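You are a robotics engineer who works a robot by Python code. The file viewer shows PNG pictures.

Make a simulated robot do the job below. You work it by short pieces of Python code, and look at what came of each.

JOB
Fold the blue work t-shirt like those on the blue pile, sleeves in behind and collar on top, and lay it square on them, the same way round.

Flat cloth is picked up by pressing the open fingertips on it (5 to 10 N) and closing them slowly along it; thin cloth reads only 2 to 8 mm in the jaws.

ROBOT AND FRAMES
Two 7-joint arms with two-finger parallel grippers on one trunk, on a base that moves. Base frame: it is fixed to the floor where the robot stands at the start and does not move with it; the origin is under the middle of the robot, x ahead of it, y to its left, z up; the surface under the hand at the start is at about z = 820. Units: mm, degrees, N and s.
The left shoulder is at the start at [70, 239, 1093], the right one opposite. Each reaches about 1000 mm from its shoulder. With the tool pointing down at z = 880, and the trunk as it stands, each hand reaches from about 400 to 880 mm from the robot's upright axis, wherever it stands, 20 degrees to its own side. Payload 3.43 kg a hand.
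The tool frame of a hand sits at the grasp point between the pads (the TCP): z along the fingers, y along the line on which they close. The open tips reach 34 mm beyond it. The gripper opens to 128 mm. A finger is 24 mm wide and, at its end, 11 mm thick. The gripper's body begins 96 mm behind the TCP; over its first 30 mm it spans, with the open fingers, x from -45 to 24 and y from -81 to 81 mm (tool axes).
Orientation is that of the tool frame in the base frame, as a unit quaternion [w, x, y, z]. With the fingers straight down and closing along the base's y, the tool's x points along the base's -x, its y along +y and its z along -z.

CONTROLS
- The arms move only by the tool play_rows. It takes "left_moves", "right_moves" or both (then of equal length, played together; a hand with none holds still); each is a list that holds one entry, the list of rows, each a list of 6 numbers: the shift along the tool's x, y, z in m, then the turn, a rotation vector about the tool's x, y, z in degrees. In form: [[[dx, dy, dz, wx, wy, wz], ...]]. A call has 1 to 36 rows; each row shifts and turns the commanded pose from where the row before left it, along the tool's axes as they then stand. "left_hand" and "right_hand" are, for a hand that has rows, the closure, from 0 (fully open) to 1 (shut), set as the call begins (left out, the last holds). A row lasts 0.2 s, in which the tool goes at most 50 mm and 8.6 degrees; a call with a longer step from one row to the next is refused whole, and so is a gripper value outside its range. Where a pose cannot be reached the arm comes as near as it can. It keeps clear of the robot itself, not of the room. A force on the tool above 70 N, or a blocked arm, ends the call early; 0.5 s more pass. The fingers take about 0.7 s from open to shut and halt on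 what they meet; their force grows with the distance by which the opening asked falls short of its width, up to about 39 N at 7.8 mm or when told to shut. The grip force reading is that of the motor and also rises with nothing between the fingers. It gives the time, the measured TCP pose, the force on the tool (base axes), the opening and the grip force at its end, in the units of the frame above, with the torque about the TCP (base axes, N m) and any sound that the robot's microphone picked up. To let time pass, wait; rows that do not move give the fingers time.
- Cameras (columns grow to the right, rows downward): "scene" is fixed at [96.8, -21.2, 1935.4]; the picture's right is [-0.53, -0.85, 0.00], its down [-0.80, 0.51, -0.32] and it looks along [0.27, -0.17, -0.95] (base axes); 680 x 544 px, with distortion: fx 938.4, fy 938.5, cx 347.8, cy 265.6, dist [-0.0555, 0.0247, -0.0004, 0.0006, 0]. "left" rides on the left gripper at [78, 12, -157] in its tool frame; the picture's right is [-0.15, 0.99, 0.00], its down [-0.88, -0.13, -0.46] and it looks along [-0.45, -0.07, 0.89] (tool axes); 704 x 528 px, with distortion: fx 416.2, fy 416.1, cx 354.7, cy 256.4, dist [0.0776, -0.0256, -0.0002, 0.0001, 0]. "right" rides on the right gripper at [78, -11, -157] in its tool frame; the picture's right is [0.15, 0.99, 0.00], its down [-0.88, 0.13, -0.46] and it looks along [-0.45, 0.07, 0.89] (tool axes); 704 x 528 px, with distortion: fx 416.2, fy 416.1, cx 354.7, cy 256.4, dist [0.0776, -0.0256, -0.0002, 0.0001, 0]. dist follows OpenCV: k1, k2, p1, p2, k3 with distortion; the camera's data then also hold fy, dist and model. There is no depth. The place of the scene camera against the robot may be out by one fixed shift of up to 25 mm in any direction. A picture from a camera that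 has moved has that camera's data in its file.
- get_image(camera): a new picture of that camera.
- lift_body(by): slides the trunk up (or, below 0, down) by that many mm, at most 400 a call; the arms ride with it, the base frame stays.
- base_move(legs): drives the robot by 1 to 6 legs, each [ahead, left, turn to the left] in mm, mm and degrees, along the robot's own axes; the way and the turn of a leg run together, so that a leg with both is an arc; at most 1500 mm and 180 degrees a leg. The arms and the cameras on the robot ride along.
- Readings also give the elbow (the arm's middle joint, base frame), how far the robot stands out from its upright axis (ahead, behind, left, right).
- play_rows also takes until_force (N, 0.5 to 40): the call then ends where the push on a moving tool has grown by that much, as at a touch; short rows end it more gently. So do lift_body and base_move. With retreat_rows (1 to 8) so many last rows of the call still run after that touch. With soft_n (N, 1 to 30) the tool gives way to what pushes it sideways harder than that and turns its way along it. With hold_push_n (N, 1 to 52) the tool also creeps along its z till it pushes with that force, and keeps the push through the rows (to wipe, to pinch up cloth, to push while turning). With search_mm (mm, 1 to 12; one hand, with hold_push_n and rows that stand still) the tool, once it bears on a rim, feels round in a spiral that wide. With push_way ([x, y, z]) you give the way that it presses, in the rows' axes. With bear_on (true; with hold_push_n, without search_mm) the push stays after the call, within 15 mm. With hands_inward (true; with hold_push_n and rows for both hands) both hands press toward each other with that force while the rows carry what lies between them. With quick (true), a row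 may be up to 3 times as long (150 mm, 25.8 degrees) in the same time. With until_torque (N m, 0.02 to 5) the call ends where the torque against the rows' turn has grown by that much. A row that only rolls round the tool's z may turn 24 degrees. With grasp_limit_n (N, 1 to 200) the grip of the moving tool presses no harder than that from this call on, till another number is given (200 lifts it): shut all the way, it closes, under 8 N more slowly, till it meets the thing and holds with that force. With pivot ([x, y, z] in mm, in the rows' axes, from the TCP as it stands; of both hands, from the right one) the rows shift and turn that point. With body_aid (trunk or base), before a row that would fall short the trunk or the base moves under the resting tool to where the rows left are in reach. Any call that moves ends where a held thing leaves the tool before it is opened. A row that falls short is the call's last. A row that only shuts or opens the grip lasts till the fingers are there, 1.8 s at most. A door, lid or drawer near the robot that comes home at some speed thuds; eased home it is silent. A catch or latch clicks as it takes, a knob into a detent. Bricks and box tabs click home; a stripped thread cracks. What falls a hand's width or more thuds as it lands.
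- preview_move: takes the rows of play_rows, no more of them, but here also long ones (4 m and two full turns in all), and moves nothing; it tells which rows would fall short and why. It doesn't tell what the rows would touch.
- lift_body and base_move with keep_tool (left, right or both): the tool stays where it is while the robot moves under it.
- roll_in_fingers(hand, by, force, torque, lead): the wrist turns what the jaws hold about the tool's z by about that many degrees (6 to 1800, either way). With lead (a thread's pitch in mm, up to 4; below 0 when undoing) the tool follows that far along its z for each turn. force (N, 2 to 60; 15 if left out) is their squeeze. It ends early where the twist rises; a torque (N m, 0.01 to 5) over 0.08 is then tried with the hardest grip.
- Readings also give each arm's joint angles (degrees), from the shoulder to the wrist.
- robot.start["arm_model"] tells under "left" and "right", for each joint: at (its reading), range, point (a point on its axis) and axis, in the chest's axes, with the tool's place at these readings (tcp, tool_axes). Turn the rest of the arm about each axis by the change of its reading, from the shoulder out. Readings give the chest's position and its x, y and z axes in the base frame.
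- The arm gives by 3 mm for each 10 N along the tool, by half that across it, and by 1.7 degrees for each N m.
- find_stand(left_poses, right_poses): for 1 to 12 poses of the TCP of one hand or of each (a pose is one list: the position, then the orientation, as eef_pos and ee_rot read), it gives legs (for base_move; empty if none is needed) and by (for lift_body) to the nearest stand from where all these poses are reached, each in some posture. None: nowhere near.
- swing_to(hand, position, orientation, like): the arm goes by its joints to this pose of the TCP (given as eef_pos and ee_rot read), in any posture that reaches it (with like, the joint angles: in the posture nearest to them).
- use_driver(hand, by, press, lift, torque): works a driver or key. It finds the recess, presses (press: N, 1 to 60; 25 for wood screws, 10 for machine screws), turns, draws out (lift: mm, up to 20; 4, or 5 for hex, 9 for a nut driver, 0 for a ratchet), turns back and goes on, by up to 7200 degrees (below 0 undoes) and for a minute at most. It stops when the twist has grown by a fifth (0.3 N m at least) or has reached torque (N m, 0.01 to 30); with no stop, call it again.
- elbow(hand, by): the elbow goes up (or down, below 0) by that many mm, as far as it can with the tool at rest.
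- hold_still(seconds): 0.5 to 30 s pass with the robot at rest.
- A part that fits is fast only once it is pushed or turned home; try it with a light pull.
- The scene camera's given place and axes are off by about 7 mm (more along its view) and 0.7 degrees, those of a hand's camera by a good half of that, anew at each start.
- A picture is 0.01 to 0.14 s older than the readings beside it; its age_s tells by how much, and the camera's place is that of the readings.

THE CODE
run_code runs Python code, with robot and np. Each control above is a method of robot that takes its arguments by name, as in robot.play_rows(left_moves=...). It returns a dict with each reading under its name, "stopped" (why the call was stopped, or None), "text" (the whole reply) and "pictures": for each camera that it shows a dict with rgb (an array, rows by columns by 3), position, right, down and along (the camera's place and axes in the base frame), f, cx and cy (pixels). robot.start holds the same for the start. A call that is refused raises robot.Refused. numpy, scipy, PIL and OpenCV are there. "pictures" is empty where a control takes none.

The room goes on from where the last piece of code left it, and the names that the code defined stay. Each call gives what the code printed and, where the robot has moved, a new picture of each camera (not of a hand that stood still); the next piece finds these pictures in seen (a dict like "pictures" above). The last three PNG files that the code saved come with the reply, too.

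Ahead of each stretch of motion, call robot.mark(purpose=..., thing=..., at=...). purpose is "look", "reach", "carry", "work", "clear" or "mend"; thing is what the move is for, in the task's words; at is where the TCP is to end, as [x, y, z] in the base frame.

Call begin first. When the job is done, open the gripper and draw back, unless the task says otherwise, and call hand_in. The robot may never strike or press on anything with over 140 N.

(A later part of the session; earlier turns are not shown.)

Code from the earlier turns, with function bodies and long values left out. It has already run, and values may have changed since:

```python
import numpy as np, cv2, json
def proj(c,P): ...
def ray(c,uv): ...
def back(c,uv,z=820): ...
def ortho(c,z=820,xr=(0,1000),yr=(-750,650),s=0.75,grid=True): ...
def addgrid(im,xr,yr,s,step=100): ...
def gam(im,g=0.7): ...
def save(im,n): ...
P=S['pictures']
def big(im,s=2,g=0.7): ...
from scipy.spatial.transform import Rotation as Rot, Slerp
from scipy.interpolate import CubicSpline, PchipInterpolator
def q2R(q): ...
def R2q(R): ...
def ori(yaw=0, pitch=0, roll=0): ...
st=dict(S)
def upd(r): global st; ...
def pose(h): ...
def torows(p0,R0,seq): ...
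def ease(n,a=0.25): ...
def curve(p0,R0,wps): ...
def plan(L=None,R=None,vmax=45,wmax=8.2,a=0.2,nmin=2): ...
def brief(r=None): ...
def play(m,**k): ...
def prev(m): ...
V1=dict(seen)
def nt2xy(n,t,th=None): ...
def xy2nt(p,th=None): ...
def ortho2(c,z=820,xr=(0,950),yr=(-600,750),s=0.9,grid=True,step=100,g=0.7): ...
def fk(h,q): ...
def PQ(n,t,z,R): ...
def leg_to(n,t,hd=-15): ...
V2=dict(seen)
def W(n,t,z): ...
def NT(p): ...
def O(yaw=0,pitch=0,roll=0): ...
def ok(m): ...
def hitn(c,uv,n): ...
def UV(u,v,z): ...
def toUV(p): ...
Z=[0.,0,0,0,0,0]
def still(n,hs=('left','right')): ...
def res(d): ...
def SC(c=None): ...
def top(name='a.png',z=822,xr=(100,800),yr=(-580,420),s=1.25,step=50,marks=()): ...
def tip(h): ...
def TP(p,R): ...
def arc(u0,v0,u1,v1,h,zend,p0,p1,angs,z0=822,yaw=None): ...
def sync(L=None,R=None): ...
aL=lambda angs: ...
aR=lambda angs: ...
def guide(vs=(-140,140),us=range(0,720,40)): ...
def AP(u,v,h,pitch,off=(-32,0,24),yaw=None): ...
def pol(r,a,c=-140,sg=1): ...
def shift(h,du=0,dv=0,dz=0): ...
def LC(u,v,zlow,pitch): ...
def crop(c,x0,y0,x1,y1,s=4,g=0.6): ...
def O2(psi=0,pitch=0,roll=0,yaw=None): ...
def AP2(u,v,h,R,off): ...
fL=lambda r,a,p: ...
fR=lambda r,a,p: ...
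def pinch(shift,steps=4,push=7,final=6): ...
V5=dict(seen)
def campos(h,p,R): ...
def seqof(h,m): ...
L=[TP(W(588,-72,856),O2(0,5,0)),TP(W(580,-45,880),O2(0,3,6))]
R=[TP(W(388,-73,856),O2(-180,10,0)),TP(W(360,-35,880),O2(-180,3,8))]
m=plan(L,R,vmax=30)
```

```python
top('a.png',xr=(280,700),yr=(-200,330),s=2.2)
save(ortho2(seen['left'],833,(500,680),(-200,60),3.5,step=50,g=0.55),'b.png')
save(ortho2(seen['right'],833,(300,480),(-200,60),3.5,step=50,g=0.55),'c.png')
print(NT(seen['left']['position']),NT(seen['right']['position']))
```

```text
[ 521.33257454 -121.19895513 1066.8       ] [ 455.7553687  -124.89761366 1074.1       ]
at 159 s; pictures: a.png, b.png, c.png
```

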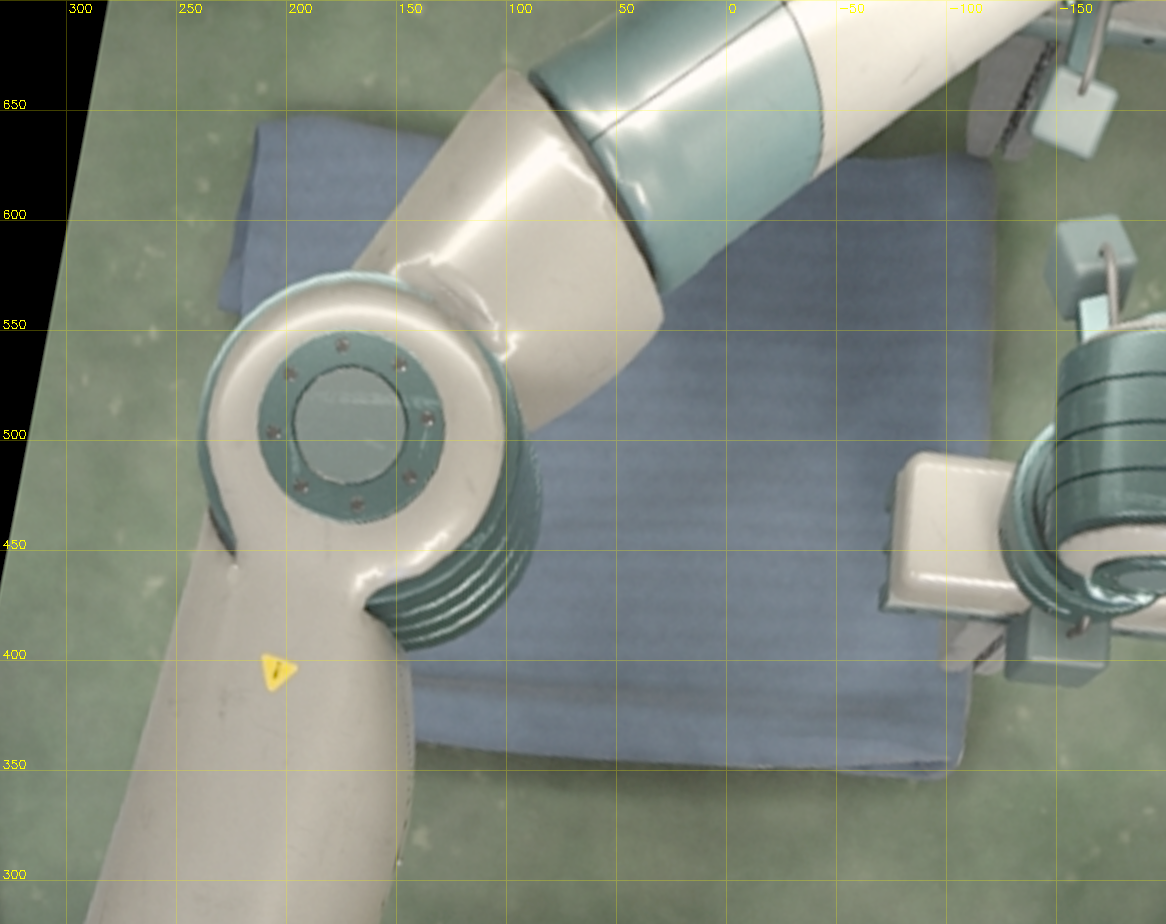

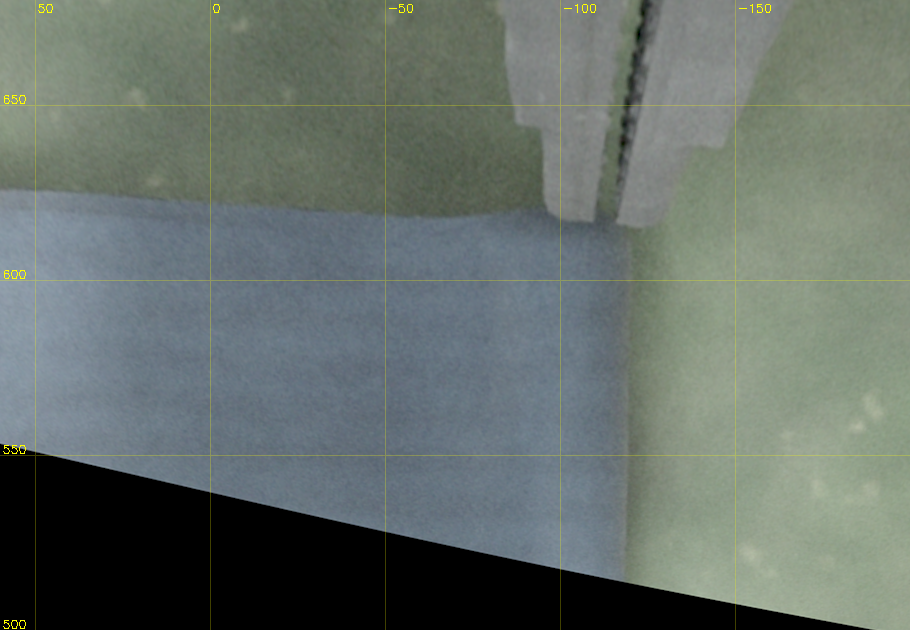

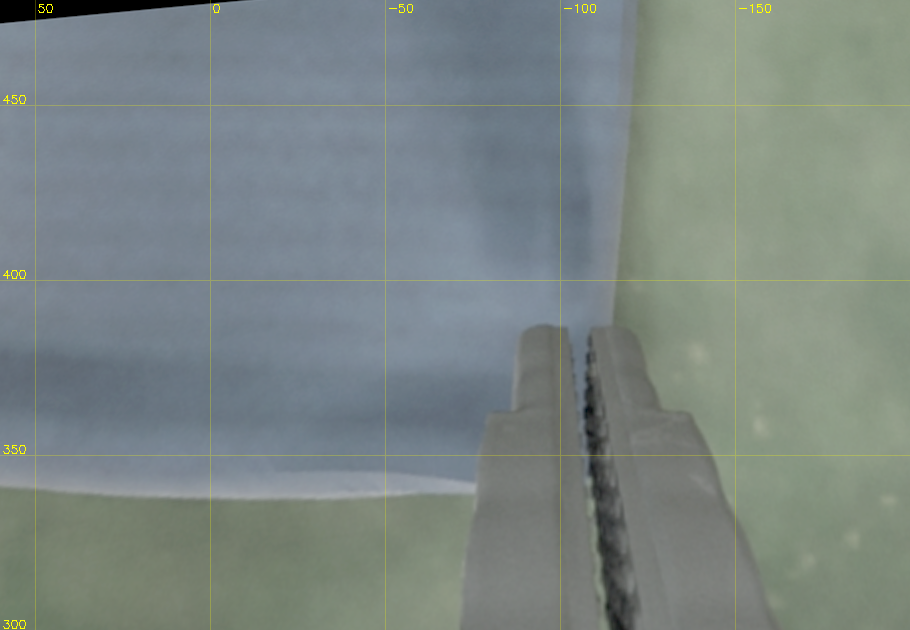

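```python
SA=2.0
L=[TP(W(594,-98,862),O2(0,3,9)),TP(W(592,-96,828.6),O2(0,3,9))]
R=[TP(W(376,-90,862),O2(-180,1,9)),TP(W(375,-88,828.3),O2(-180,1,9))]
m=plan(L,R,vmax=14)
if ok(m):
    r=play(m,left_hand=1-58/128,right_hand=1-58/128);brief(r)
print(NT(tip('left')),NT(tip('right')))
```

```text
6 rows; every row is in reach
stopped: None
left [ 543.6 -250.5  862. ] [0.038 0.146 0.986 0.072] F [0.2, -0.9, 0.7] open 58.3 grip 0.1 elb [404.0, 41.0, 1102.0] J [91.3, -8.2, -91.7, 52.8, -95.2, 95.0, -121.0]
right [ 337.2 -187.4  862.1] [-0.077  0.986 -0.146  0.022] F [0.7, -0.5, 0.7] open 58.3 grip 0.7 elb [193.0, -532.0, 1127.0] J [95.9, 35.5, -96.5, 125.1, -89.4, 75.8, 91.1]
t 161.0 base [-104.3, 30.3, -15.2] chest [-101.7, 25.0, 1092.7]
[591.91084385 -96.12811773 828.45064091] [375.0964726  -88.38488005 828.53611671]
at 161 s; pictures: scene, right, left
```

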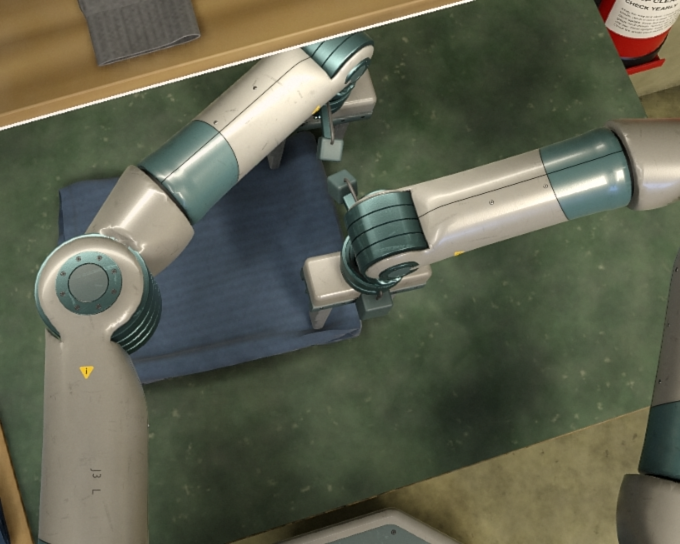

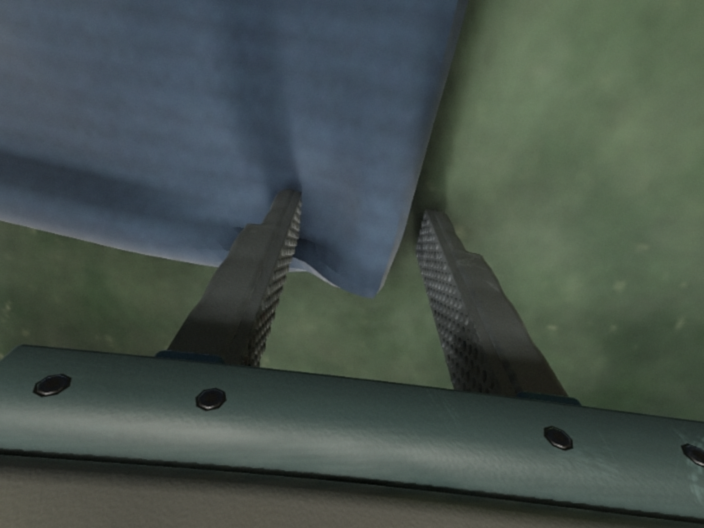

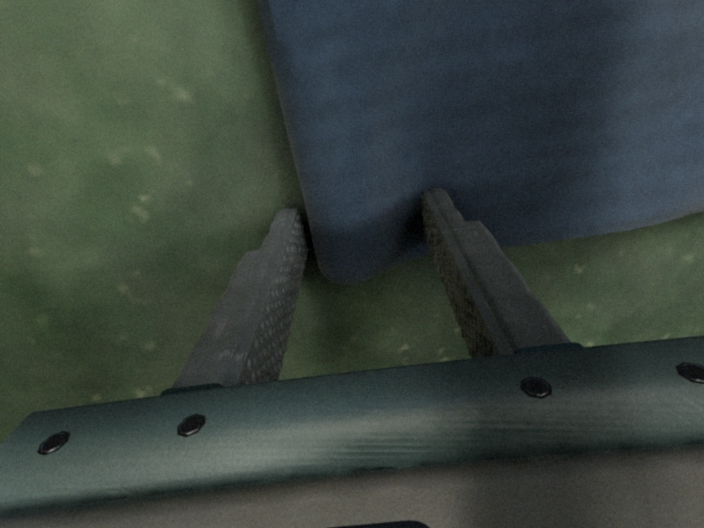

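```python
OUT={'left':(592,-124.6),'right':(375,-117.0)}
RP={'left':O2(0,3,9),'right':O2(-180,1,9)}
def foldstep(w,zin,shut=False,extra=0):
    kw={}
    for h in('left','right'):
        n,t=OUT[h];c,s=np.cos(np.radians(9)),np.sin(np.radians(9))
        p=TP(W(n+w/2*0.035,t+w/2*c,zin-w/2*s),RP[h])
        kw[h+'_moves']=[torows(*pose(h),[p])+[Z]*extra]
        kw[h+'_hand']=1.0 if shut else float(1-w/128)
    r=upd(robot.play_rows(**kw))
    print(w,st['time'],r['stopped'],[(st[h+'_opening'],st[h+'_grip_force'],st[h+'_ft_force'],np.round(NT(tip(h)),1).tolist()) for h in('left','right')])
robot.mark(purpose='work',thing='grip the blue work t-shirt by its fold',at=list(map(float,W(592,-125,862))))
for w,z in[(48,832),(38,831.5),(28,831)]: foldstep(w,z)
```

```text
48 161.9 None [(48.3, 0.6, [0.3, 0.6, 0.6], [592.8, -100.7, 828.4]), (48.3, 0.1, [0.5, 0.8, 0.8], [375.7, -93.4, 828.3])]
38 163.1 None [(35.6, 1.0, [0.4, 0.7, 0.3], [592.3, -105.9, 828.8]), (38.6, 0.7, [1.1, 1.4, 1.1], [375.5, -97.7, 828.2])]
28 164.8 None [(26.5, 0.8, [0.9, 0.4, 0.7], [592.8, -110.8, 829.0]), (25.9, 0.5, [0.2, 0.6, 1.2], [376.1, -103.3, 828.9])]
at 165 s; pictures: scene, right, left
```

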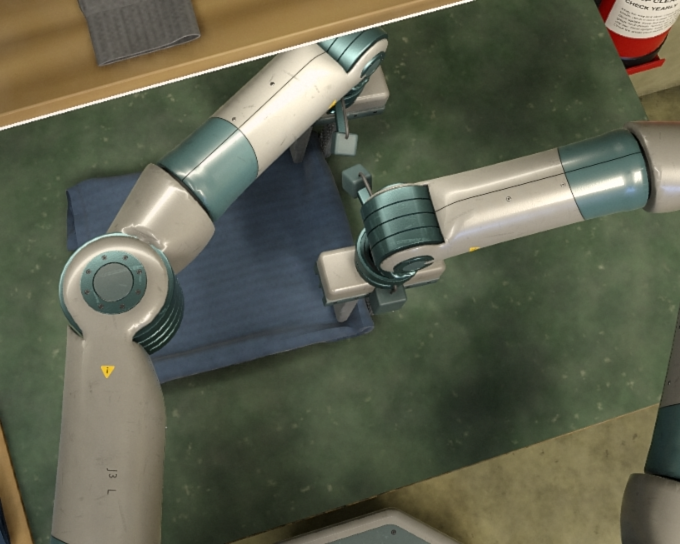

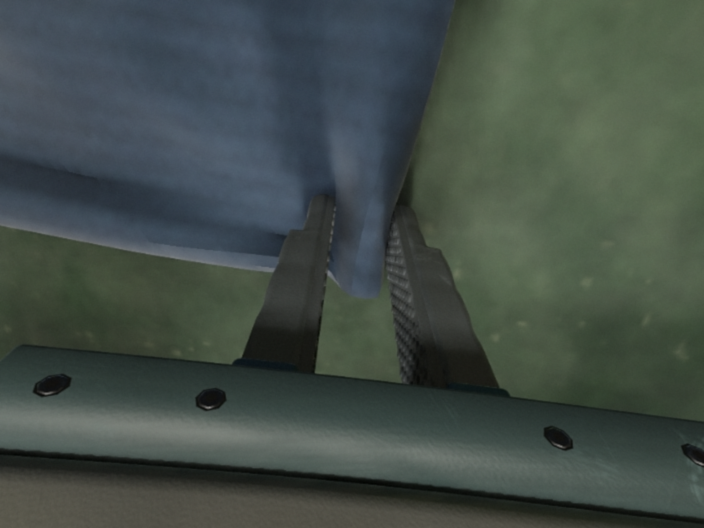

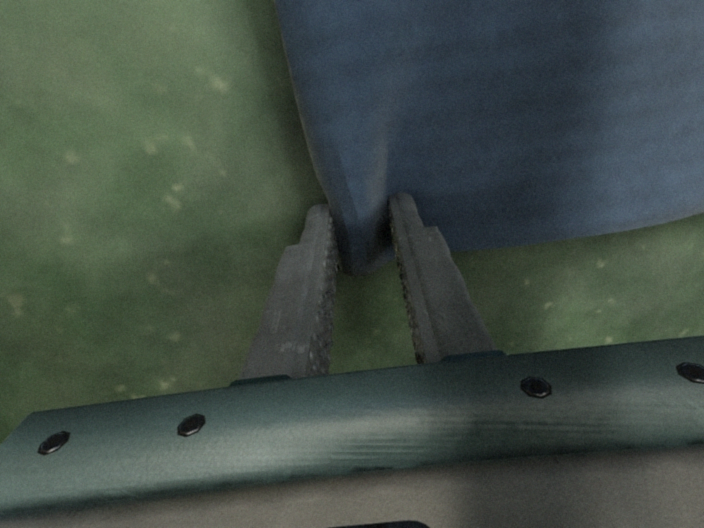

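```python
foldstep(17,830.5);foldstep(7,830,True,3);brief()
```

```text
17 166.7 None [(15.7, 2.8, [-0.3, 1.1, 0.9], [592.4, -116.4, 829.2]), (17.6, 1.4, [0.9, 1.1, 1.1], [374.6, -108.9, 829.3])]
7 167.8 None [(6.2, 39.3, [-0.2, 1.2, 2.9], [592.2, -121.0, 829.8]), (7.6, 35.3, [0.9, 0.8, 1.9], [375.4, -112.9, 829.7])]
left [ 537.6 -274.7  863.3] [0.036 0.145 0.986 0.073] F [-0.2, 1.2, 2.9] open 6.2 grip 39.3 elb [387.0, 10.0, 1104.0] J [91.0, -12.8, -92.0, 45.9, -95.2, 94.8, -123.1]
right [ 331.3 -211.2  863.3] [-0.077  0.986 -0.147  0.019] F [0.9, 0.8, 1.9] open 7.6 grip 35.3 elb [174.0, -550.0, 1129.0] J [95.8, 39.0, -97.0, 125.8, -89.2, 75.6, 88.3]
t 167.8 base [-104.3, 30.3, -15.2] chest [-102.1, 25.2, 1097.2]
at 168 s; pictures: scene, right, left
```

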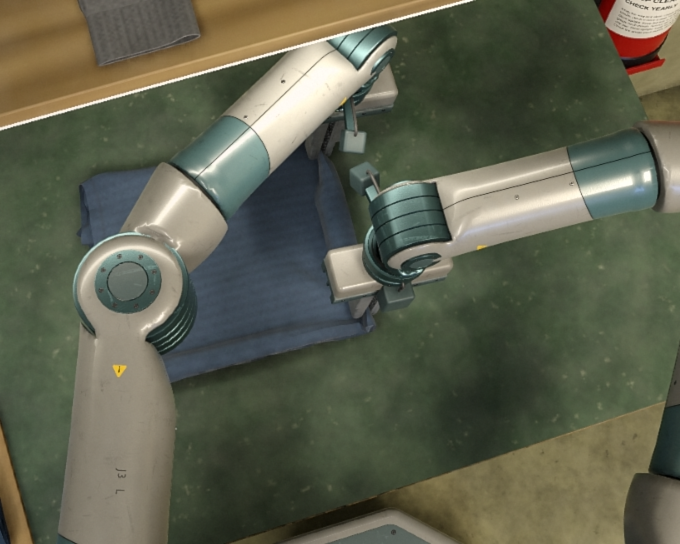

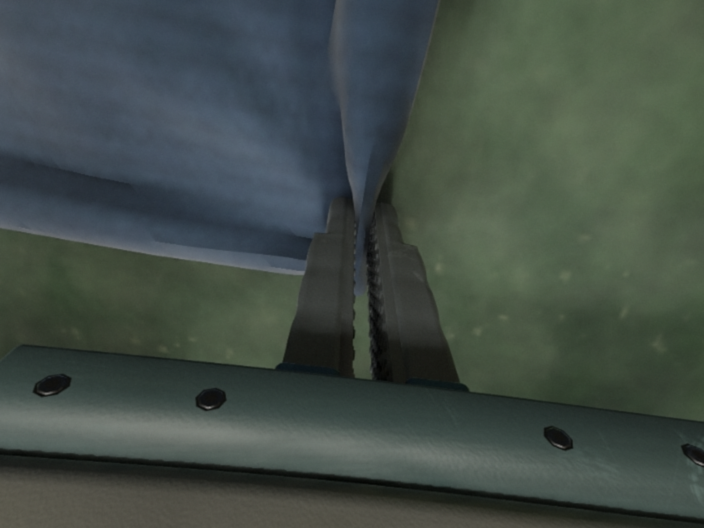

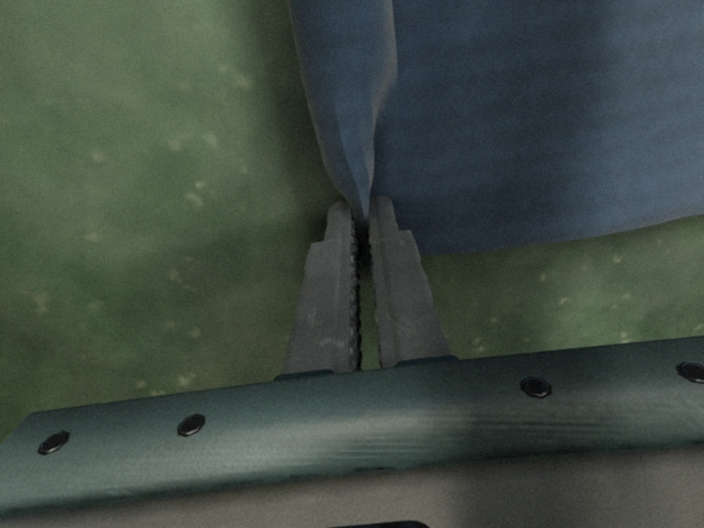

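```python
import itertools
HP=[(x,y,z) for x in(-12,12) for y in(-15,15) for z in(34,0)]+[(x,y,z) for x in(-14,14) for y in(-26,26) for z in(-50,-96)]
HP+=[(x,y,z) for x in(-30,26) for y in(-81,81) for z in(-96,-130,-165)]+[(x,y,z) for x in(-65,) for y in(-20,20) for z in(-96,-140)]+[(97,y,z) for y in(-28,28) for z in(-150,-190)]
HP+=[tuple(np.array([0,0,-236])+58*np.array(d)/np.linalg.norm(d)) for d in itertools.product((-1,0,1),repeat=3) if any(d)]
HP=np.array(HP,float)
def shelfgap(p,R):
    q=NT(p+R.apply(HP));dn=468-q[:,0];dz=1270-q[:,2]
    return float(np.min(np.where((dn>0)&(dz>0),np.hypot(dn,dz),np.maximum(dn,dz))))
def pair(n,t,z,th,tl,tr,sep=219):
    a=np.radians(th-2);e=np.array([np.cos(a),np.sin(a)])*sep/2
    return TP(W(n+e[0],t+e[1],z),O2(0,0,-tl,yaw=th-2)),TP(W(n-e[0],t-e[1],z),O2(-180,0,-tr,yaw=th-2))
def plan2(ws,**k):
    ps=[pair(*w) for w in ws];m=planS([p[0] for p in ps],[p[1] for p in ps],**k)
    sl,sr=seqof('left',m),seqof('right',m)
    print('shelf gap L',[int(shelfgap(*a)) for a in sl]);print('shelf gap R',[int(shelfgap(*a)) for a in sr])
    print('sep',[int(np.linalg.norm(a[0]+a[1].apply([0,0,34])-b[0]-b[1].apply([0,0,34]))) for a,b in zip(sl,sr)])
    print('cam',[int(np.linalg.norm(campos('left',*a)-campos('right',*b))) for a,b in zip(sl,sr)])
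    return m
def planS(L,R,vmax=30,wmax=7,a=0.2):
    # both hands on one shared clock, interpolating the fingertips
    Ws={'left':[pose('left')]+L,'right':[pose('right')]+R};d=[]
    for i in range(len(L)):
        d.append(max(max(np.linalg.norm(w[i+1][0]-w[i][0])/vmax,np.degrees((w[i][1].inv()*w[i+1][1]).magnitude())/wmax) for w in Ws.values()))
    t=np.r_[0,np.cumsum(d)];t/=t[-1]
    F={h:(PchipInterpolator(t,np.array([p+Rr.apply([0,0,34]) for p,Rr in w]),axis=0),Slerp(t,Rot.concatenate([x[1] for x in w]))) for h,w in Ws.items()}
    for n in range(2,200):
        out={};good=True
        for h,(f,sl) in F.items():
            rows=torows(*pose(h),[TP(f(min(u,1.)),sl(min(u,1.))) for u in ease(n,a)]);A=np.array(rows)
            if np.linalg.norm(A[:,:3],axis=1).max()>vmax/1000 or np.linalg.norm(A[:,3:],axis=1).max()>wmax: good=False;break
            out[h+'_moves']=[rows]
        if good: return out
WA=[(482,-100,875,0,5,0),(472,-65,940,5,32,8),(440,-20,1030,18,58,18),(370,20,1120,40,72,35)]
m=plan2(WA);ok(m)
```

```text
shelf gap L [108, 92, 74, 59, 52, 50, 45, 41, 37, 35, 37, 37, 40, 36, 39, 47, 53, 58]
shelf gap R [137, 123, 106, 91, 81, 75, 70, 72, 72, 58, 52, 60, 80, 95, 117, 137, 151, 158]
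sep [217, 218, 218, 219, 219, 219, 219, 218, 218, 218, 218, 219, 219, 218, 218, 218, 218, 219]
cam [51, 54, 59, 64, 72, 83, 97, 107, 117, 129, 141, 148, 147, 145, 143, 141, 140, 140]
18 rows; every row is in reach
at 168 s; pictures: scene
```

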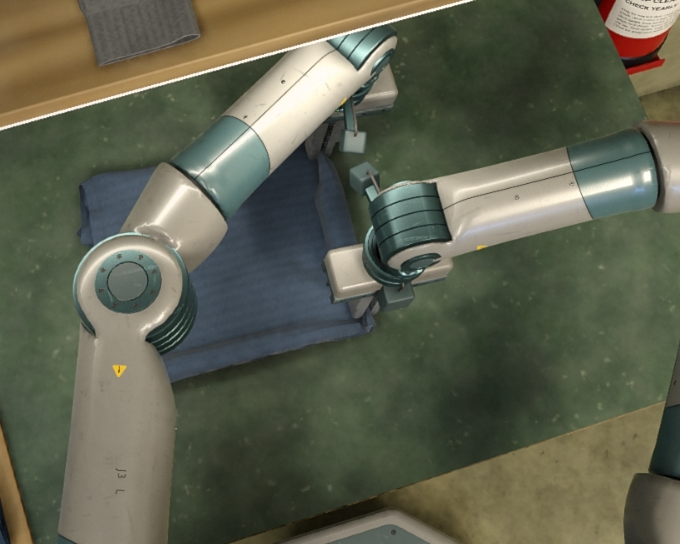

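```python
m=plan2(WA[:2],vmax=24)
if ok(m):
    robot.mark(purpose='carry',thing='folded blue work t-shirt, turning it over onto the blue pile',at=list(map(float,W(225,600,900))))
    r=play(m);brief(r)
```

```text
shelf gap L [105, 84, 68, 57, 50, 47, 44, 44]
shelf gap R [135, 116, 100, 88, 79, 73, 70, 70]
sep [217, 218, 218, 219, 219, 219, 218, 219]
cam [52, 56, 61, 66, 73, 83, 96, 102]
8 rows; every row is in reach
stopped: None
left [ 549.7 -189.6  968.3] [-0.03   0.104  0.956 -0.272] F [1.0, -1.3, -0.2] open 6.2 grip 39.0 elb [453.0, 236.0, 1079.0] J [86.1, 18.8, -70.9, 79.7, -82.7, 78.3, -117.3]
right [ 333.2 -155.7  972.4] [ 0.074  0.992 -0.106 -0.007] F [0.9, 0.6, -0.7] open 7.3 grip 33.9 elb [241.0, -444.0, 1231.0] J [109.4, 21.3, -94.3, 117.2, -72.8, 92.9, 91.4]
t 171.0 base [-104.3, 30.3, -15.2] chest [-101.1, 26.5, 1096.7]
at 171 s; pictures: scene, right, left
```

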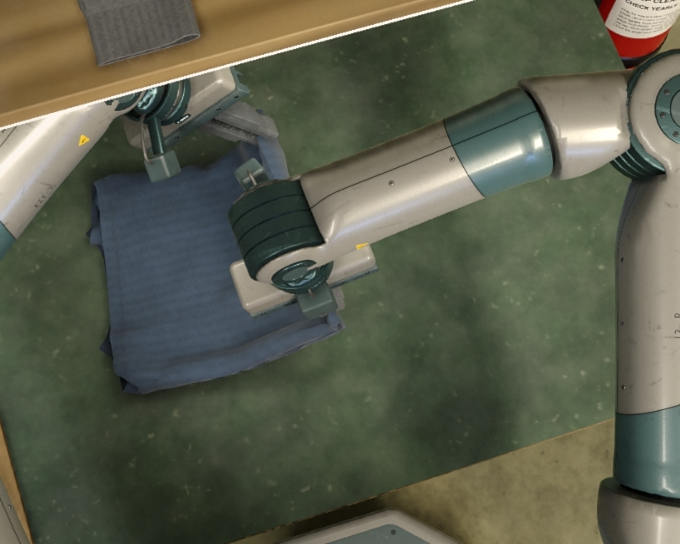

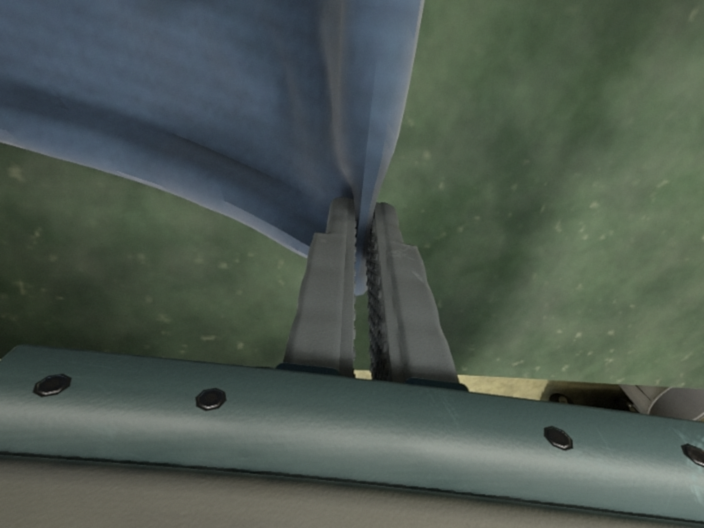

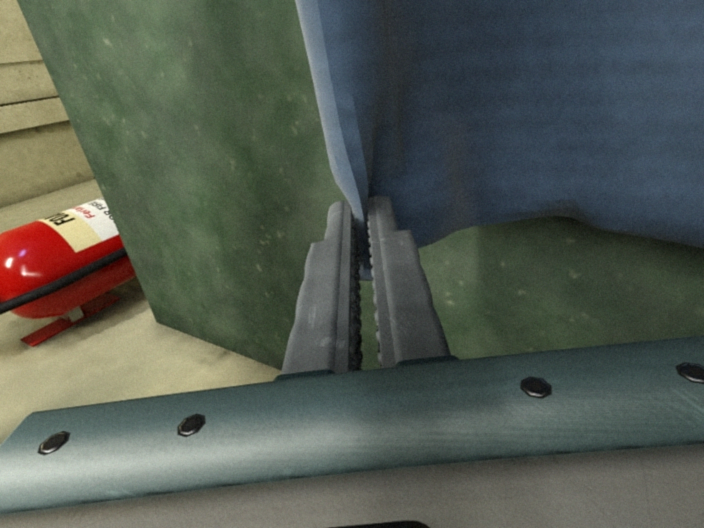

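```python
V6=dict(seen)
m=plan2(WA[2:],vmax=26)
if ok(m):
    r=play(m);brief(r)
```

```text
shelf gap L [41, 37, 34, 33, 36, 39, 39, 42, 33, 38, 47, 53, 58]
shelf gap R [72, 73, 69, 58, 53, 56, 70, 84, 99, 117, 136, 151, 158]
sep [218, 219, 219, 218, 218, 219, 219, 219, 218, 218, 218, 218, 219]
cam [103, 110, 119, 129, 139, 149, 148, 146, 145, 143, 141, 140, 140]
13 rows; every row is in reach
stopped: None
left [ 449.6   -4.2 1129.6] [ 0.119 -0.163  0.79  -0.579] F [3.4, -5.9, -1.2] open 6.2 grip 39.3 elb [360.0, 505.0, 1053.0] J [75.5, 56.5, -49.5, 137.1, -111.4, 51.4, -54.8]
right [ 253.  -102.7 1148.4] [0.293 0.935 0.19  0.061] F [0.6, 0.1, -1.5] open 7.0 grip 32.5 elb [138.0, -297.0, 1446.0] J [144.8, 5.6, -96.6, 118.3, -55.8, 98.8, 62.7]
t 175.7 base [-104.3, 30.3, -15.2] chest [-102.4, 28.3, 1096.7]
at 176 s; pictures: scene, right, left
```

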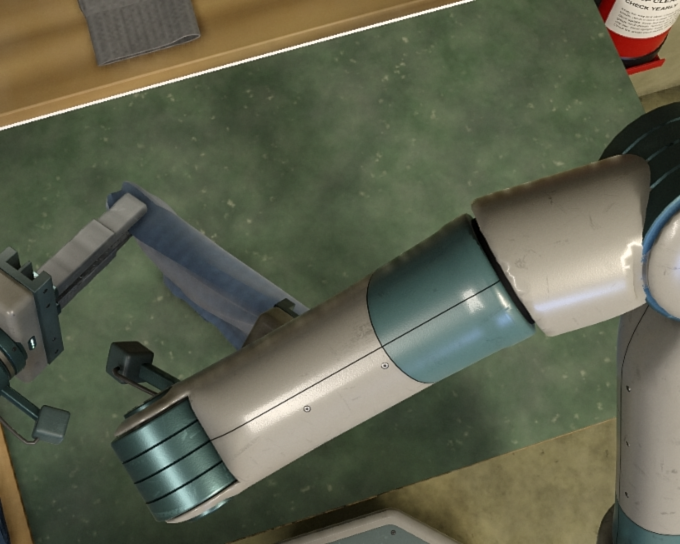

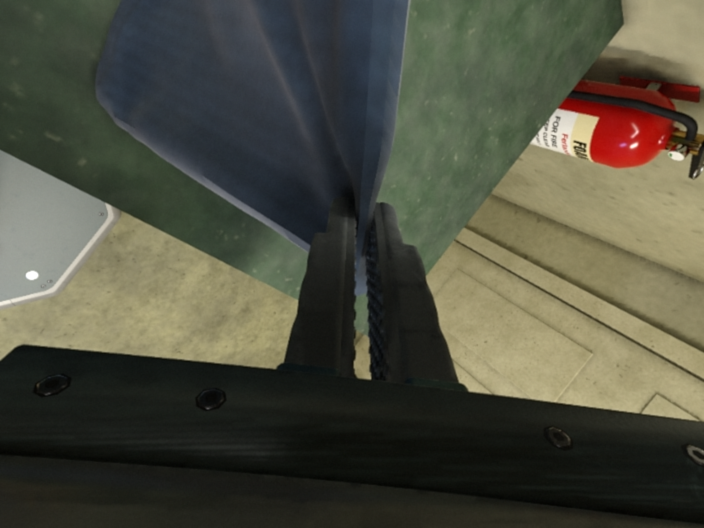

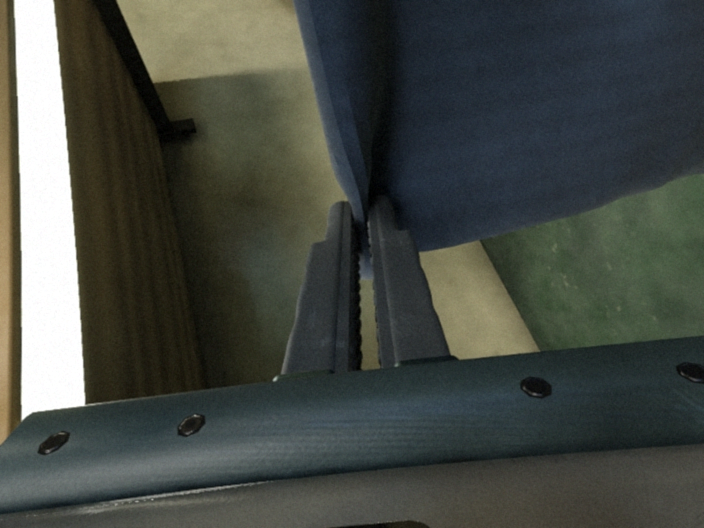

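```python
V7=dict(seen);c=V7['left'];cs=SC()
o=NT(c['position']);print('cam',o)
def nz(c,uv):
    d=NT(ray(c,[uv]))[0];o=NT(c['position']);return o[[0,2]],d[[0,2]]
def meet(a,b):
    s=np.linalg.solve(np.array([a[1],-b[1]]).T,b[0]-a[0]);return a[0]+s[0]*a[1]
wl=nz(cs,(240,68.5))
print('strip front',meet(wl,nz(c,(19,200))),meet(wl,nz(c,(21,380))),'strip lower/back if same line',meet(wl,nz(c,(72,200))))
for uv in[(72,200),(85,390)]:
    a=nz(c,uv);print('strip back edge at z',[(z,round(a[0][0]+a[1][0]*(z-a[0][1])/a[1][1])) for z in(1260,1270,1280)])
for uv in[(168,150),(205,380)]:
    a=nz(c,uv);print('wall joint z',a[0][1]+a[1][1]*(872-a[0][0])/a[1][0])
def hitt(c,uv,t):
    d=NT(ray(c,uv));o=NT(c['position']);return o+d*((t-o[1])/d[:,1:2])
print('bracket',hitn(c,[[196,128],[162,132]],872))
print(hitt(c,[[170,118],[150,68],[124,0],[105,0]],-400))
save(big(c['rgb'][0:400,0:330],3,0.5),'a.png')
save(ortho2(V1['left'],863,(170,600),(300,700),2.4,step=50),'b.png')
```

```text
cam [ 279.2276842   184.24752475 1165.3       ]
strip front [ 472.9044488  1272.30227754] [ 472.97595819 1272.18381943] strip lower/back if same line [ 484.05653736 1253.82840489]
strip back edge at z [(1260, 498), (1270, 521), (1280, 545)]
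strip back edge at z [(1260, 498), (1270, 521), (1280, 544)]
wall joint z 1269.861155714209
wall joint z 1279.8210423607766
bracket [[ 872.         -409.45401874 1216.595024  ]
 [ 872.         -413.86923152 1273.39694341]]
[[ 831.30716851 -400.         1249.33114513]
 [ 735.12252305 -400.         1246.41826974]
 [ 637.96309997 -400.         1242.05108872]
 [ 635.70327049 -400.         1262.83936158]]
at 176 s; pictures: a.png, b.png
```

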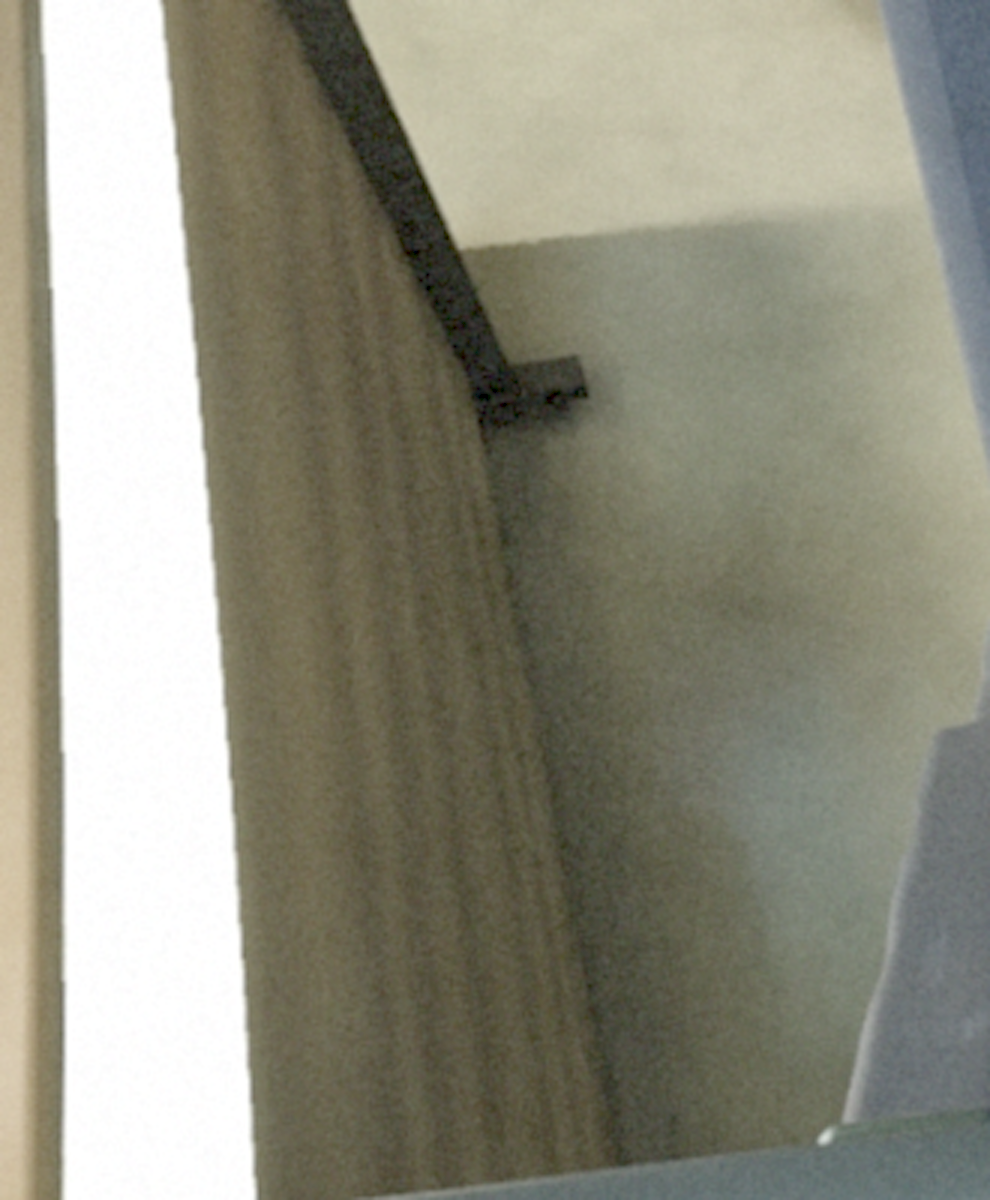

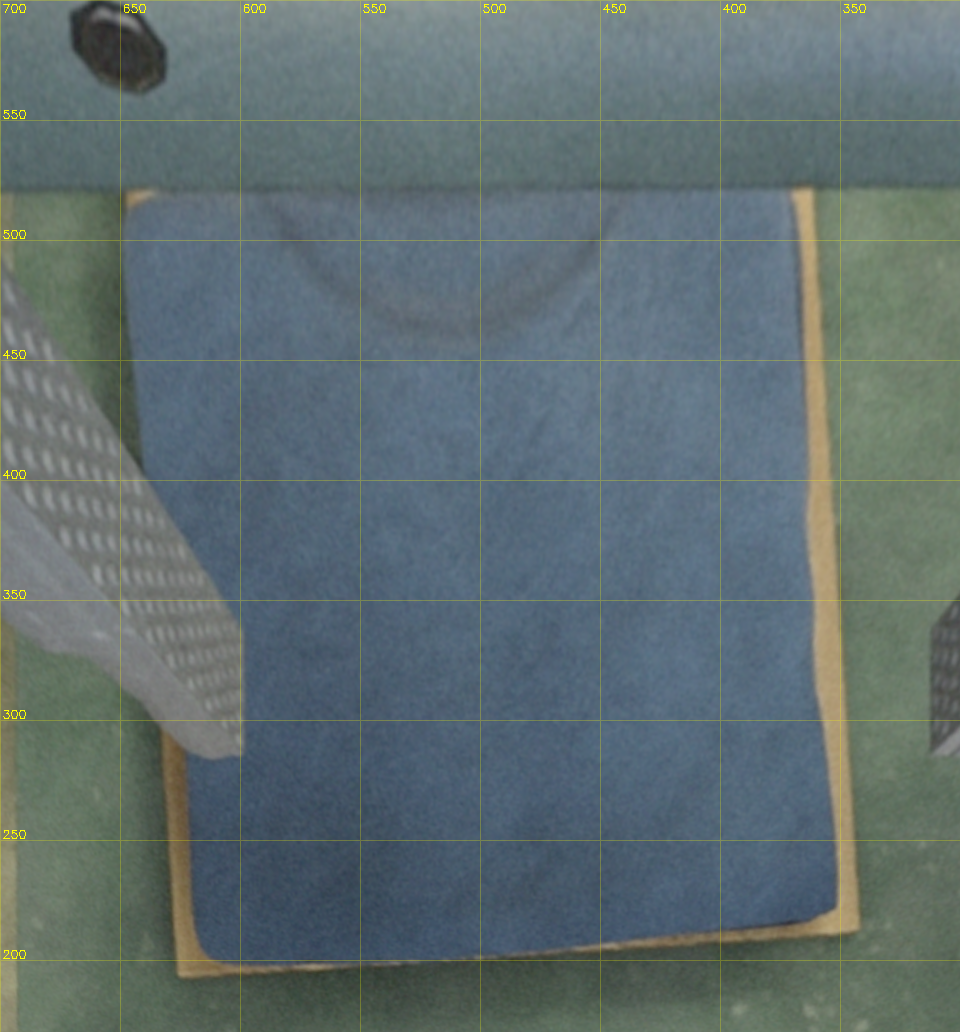

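```python
def shelfgap(p,R):
    q=NT(p+R.apply(HP));dn=470-q[:,0];dz=1256-q[:,2]
    return float(np.min(np.where((dn>0)&(dz>0),np.hypot(dn,dz),np.maximum(dn,dz))))
for h in('left','right'):
    p,R=pose(h);print(h,[round(shelfgap(p+[0,0,dz],R)) for dz in(0,40,80,110)],NT(tip(h)))
print('board far right corner',NT(back(V5['left'],[[586,129]],832)))
print('board near right',NT(back(V1['left'],[[236.5,145]],832)),'near left',NT(back(V1['left'],[[529,77.5]],832)))
```

```text
left [56, 53, 37, 13] [ 455.44857602   86.85552641 1119.35764921]
right [162, 162, 162, 162] [ 282.98155382  -48.97030046 1120.4913996 ]
board far right corner [[584.38579632 355.0665175  832.        ]]
board near right [[218.63870267 334.08744809 832.        ]] near left [[198.1379486  637.34681071 832.        ]]
at 176 s; pictures: none, as the robot has not moved
```

```python
save(ortho2(V5['left'],850,(480,640),(300,460),5,step=50,g=0.5),'a.png')
save(ortho2(P['left'],866,(200,640),(280,520),2.5,step=50,g=0.5),'b.png')
save(ortho2(V5['right'],866,(150,520),(280,520),2.5,step=50,g=0.5),'c.png')
print(NT(V5['left']['position']),NT(P['left']['position']),NT(V5['right']['position']),NT(V1['left']['position']),NT(V2['left']['position']))
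```

```text
[ 532.76930778  333.76356106 1049.        ] [ 272.4058155    82.20487628 1222.9       ] [ 462.42800903  268.6388216  1064.7       ] [ 138.75740448  473.96295499 1284.8       ] [  45.57795277  292.77242053 1285.5       ]
at 176 s; pictures: a.png, b.png, c.png
```

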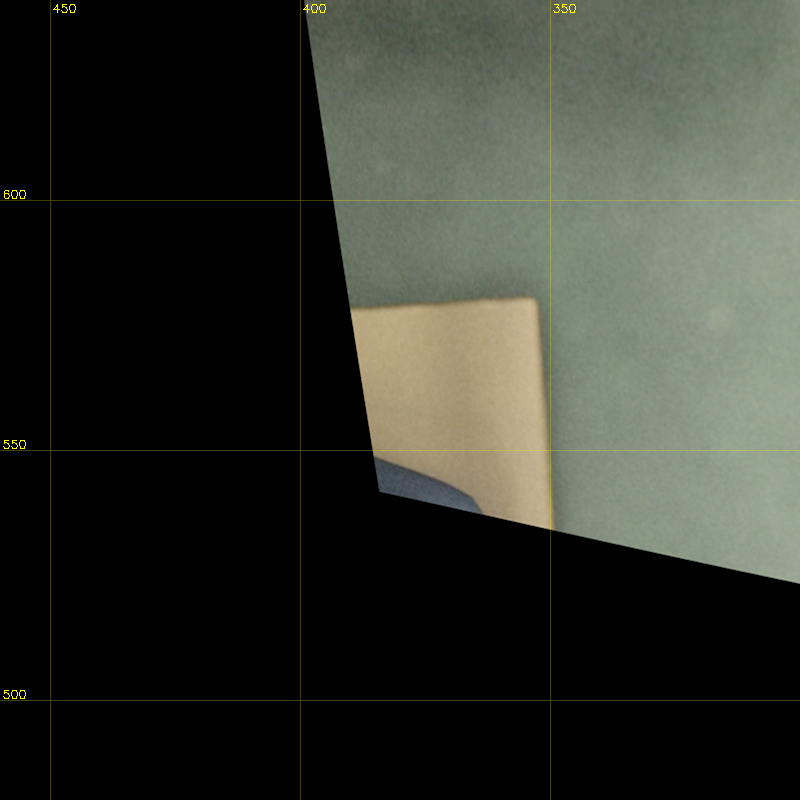

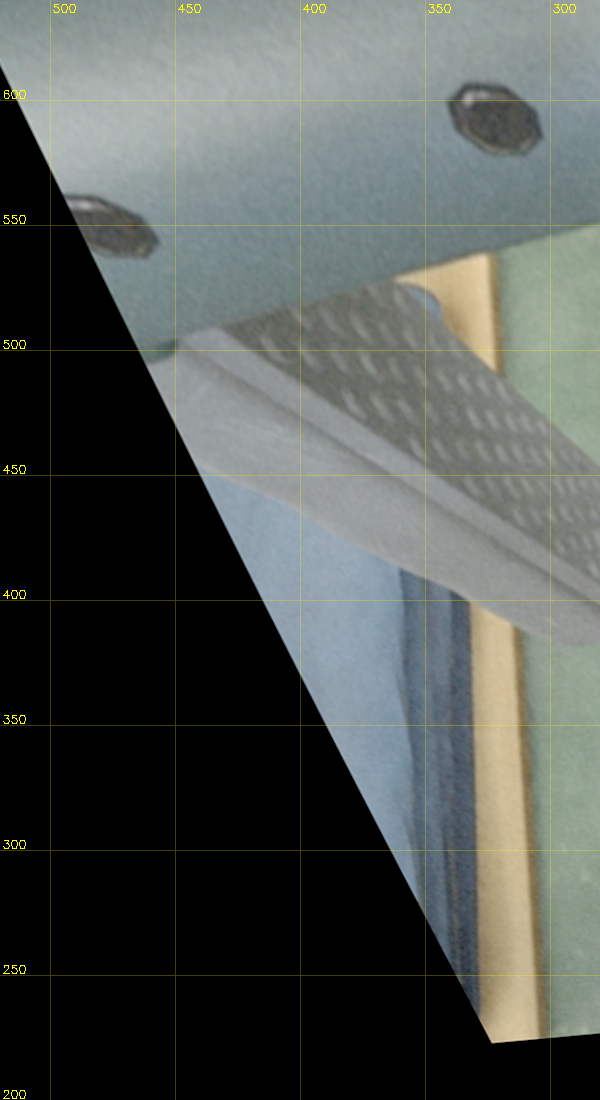

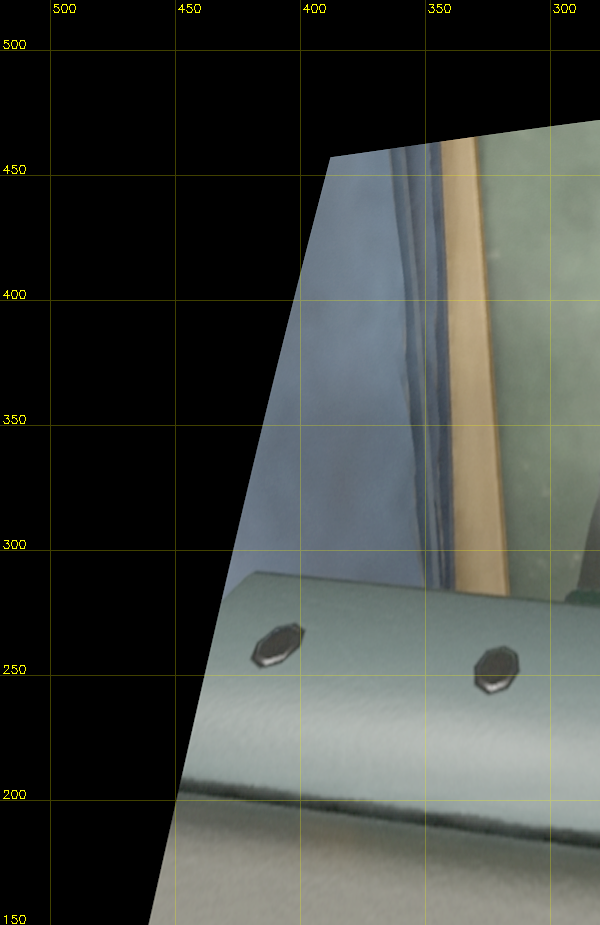

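```python
r=upd(robot.lift_body(by=75));brief(r)
lg=leg_to(-335,190);print(lg)
r=upd(robot.base_move(legs=[lg]));brief(r)
print(NT(tip('left')),NT(tip('right')))
```

```text
stopped: None
left [ 450.    -4.1 1203.6] [ 0.119 -0.163  0.79  -0.579] F [3.0, -5.9, -1.0] open 6.2 grip 38.8 elb [360.0, 506.0, 1129.0] J [75.9, 56.6, -50.0, 137.1, -111.4, 51.3, -54.6]
right [ 253.  -103.  1222.3] [0.293 0.935 0.19  0.061] F [0.6, 0.0, -1.2] open 7.0 grip 32.3 elb [138.0, -297.0, 1520.0] J [144.8, 5.7, -96.6, 118.4, -55.7, 98.8, 62.6]
t 177.7 base [-104.3, 30.3, -15.2] chest [-101.8, 28.4, 1170.3]
[-226.739135257363, 187.33192025433223, 0.1999999999999993]
stopped: None
left [ 278.9  237.7 1204.7] [ 0.118 -0.163  0.79  -0.579] F [3.7, -5.7, -1.2] open 6.2 grip 38.5 elb [190.0, 746.0, 1129.0] J [75.9, 56.7, -49.9, 137.1, -111.3, 51.2, -54.6]
right [  82.   139.3 1223.7] [0.294 0.935 0.189 0.061] F [0.6, -0.1, -1.3] open 7.0 grip 32.7 elb [-33.0, -56.0, 1520.0] J [144.9, 5.6, -96.5, 118.2, -55.6, 98.9, 62.6]
t 180.3 base [-277.4, 269.3, -15.4] chest [-272.6, 270.6, 1170.4]
[ 227.91244159  276.30192535 1194.44716203] [  55.18222555  140.46162099 1195.83004461]
at 180 s; pictures: scene, right, left
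```

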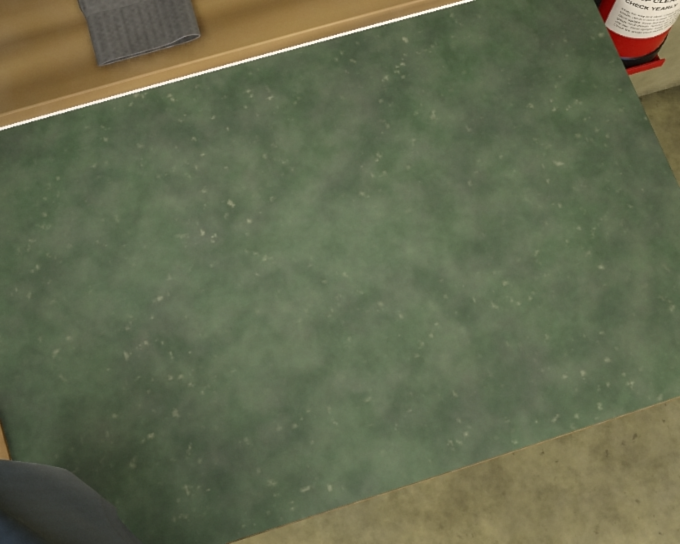

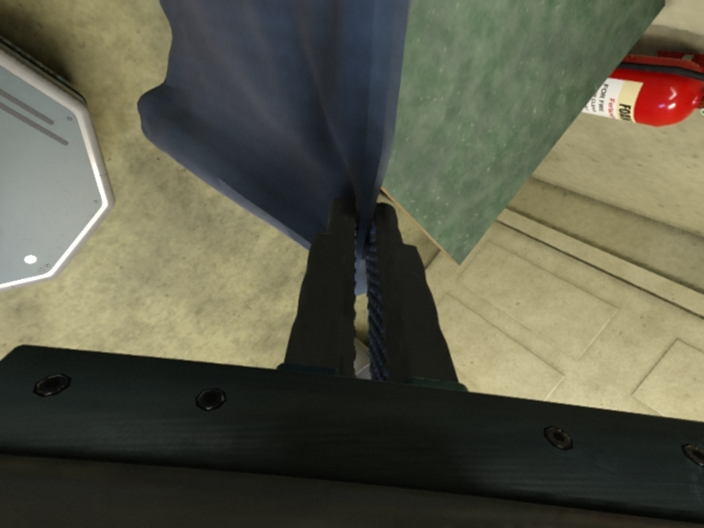

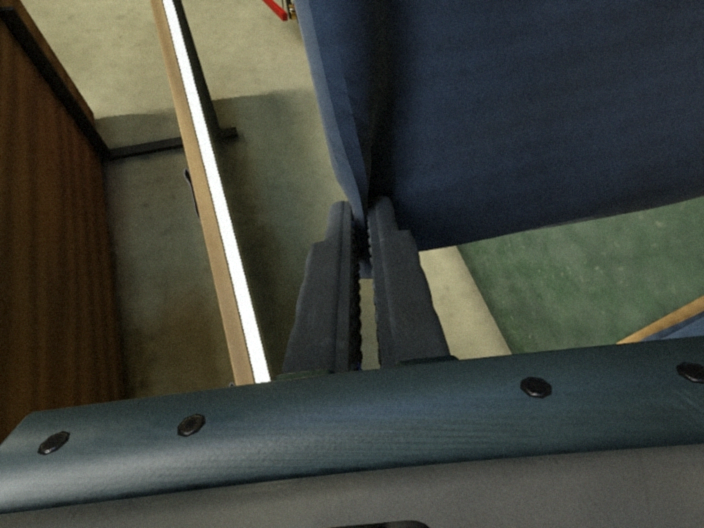

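```python
m=plan2([(230,205,1215,68,80,60),(340,195,1225,95.8,86,86)],vmax=30,wmax=7)
if ok(m):
    r=play(m);brief(r)
    print(NT(tip('left')),NT(tip('right')))
```

```text
shelf gap L [232, 226, 218, 210, 202, 193, 185, 176, 167, 158, 148, 140, 136]
shelf gap R [389, 378, 355, 333, 309, 285, 261, 235, 209, 182, 154, 132, 121]
sep [219, 219, 218, 218, 218, 218, 219, 219, 218, 218, 218, 218, 219]
cam [141, 135, 127, 117, 107, 96, 87, 80, 73, 66, 61, 59, 59]
13 rows; every row is in reach
stopped: None
left [ 367.4  212.9 1226.7] [ 0.433 -0.463  0.565 -0.528] F [4.0, -6.7, -1.6] open 5.9 grip 39.2 elb [268.0, 569.0, 1248.0] J [101.5, 31.3, -88.4, 135.2, -163.2, 107.8, 3.0]
right [ 325.3   -2.5 1226.6] [0.525 0.566 0.465 0.433] F [0.9, -1.3, -0.5] open 6.8 grip 31.8 elb [-22.0, -220.0, 1425.0] J [132.8, 26.1, -126.4, 133.8, -158.3, 83.0, 34.1]
t 186.8 base [-277.4, 269.3, -15.4] chest [-271.3, 267.7, 1169.9]
[ 333.63117306  302.91769893 1224.41078153] [ 348.69147468   84.09679574 1224.10135991]
at 187 s; pictures: scene, right, left
```

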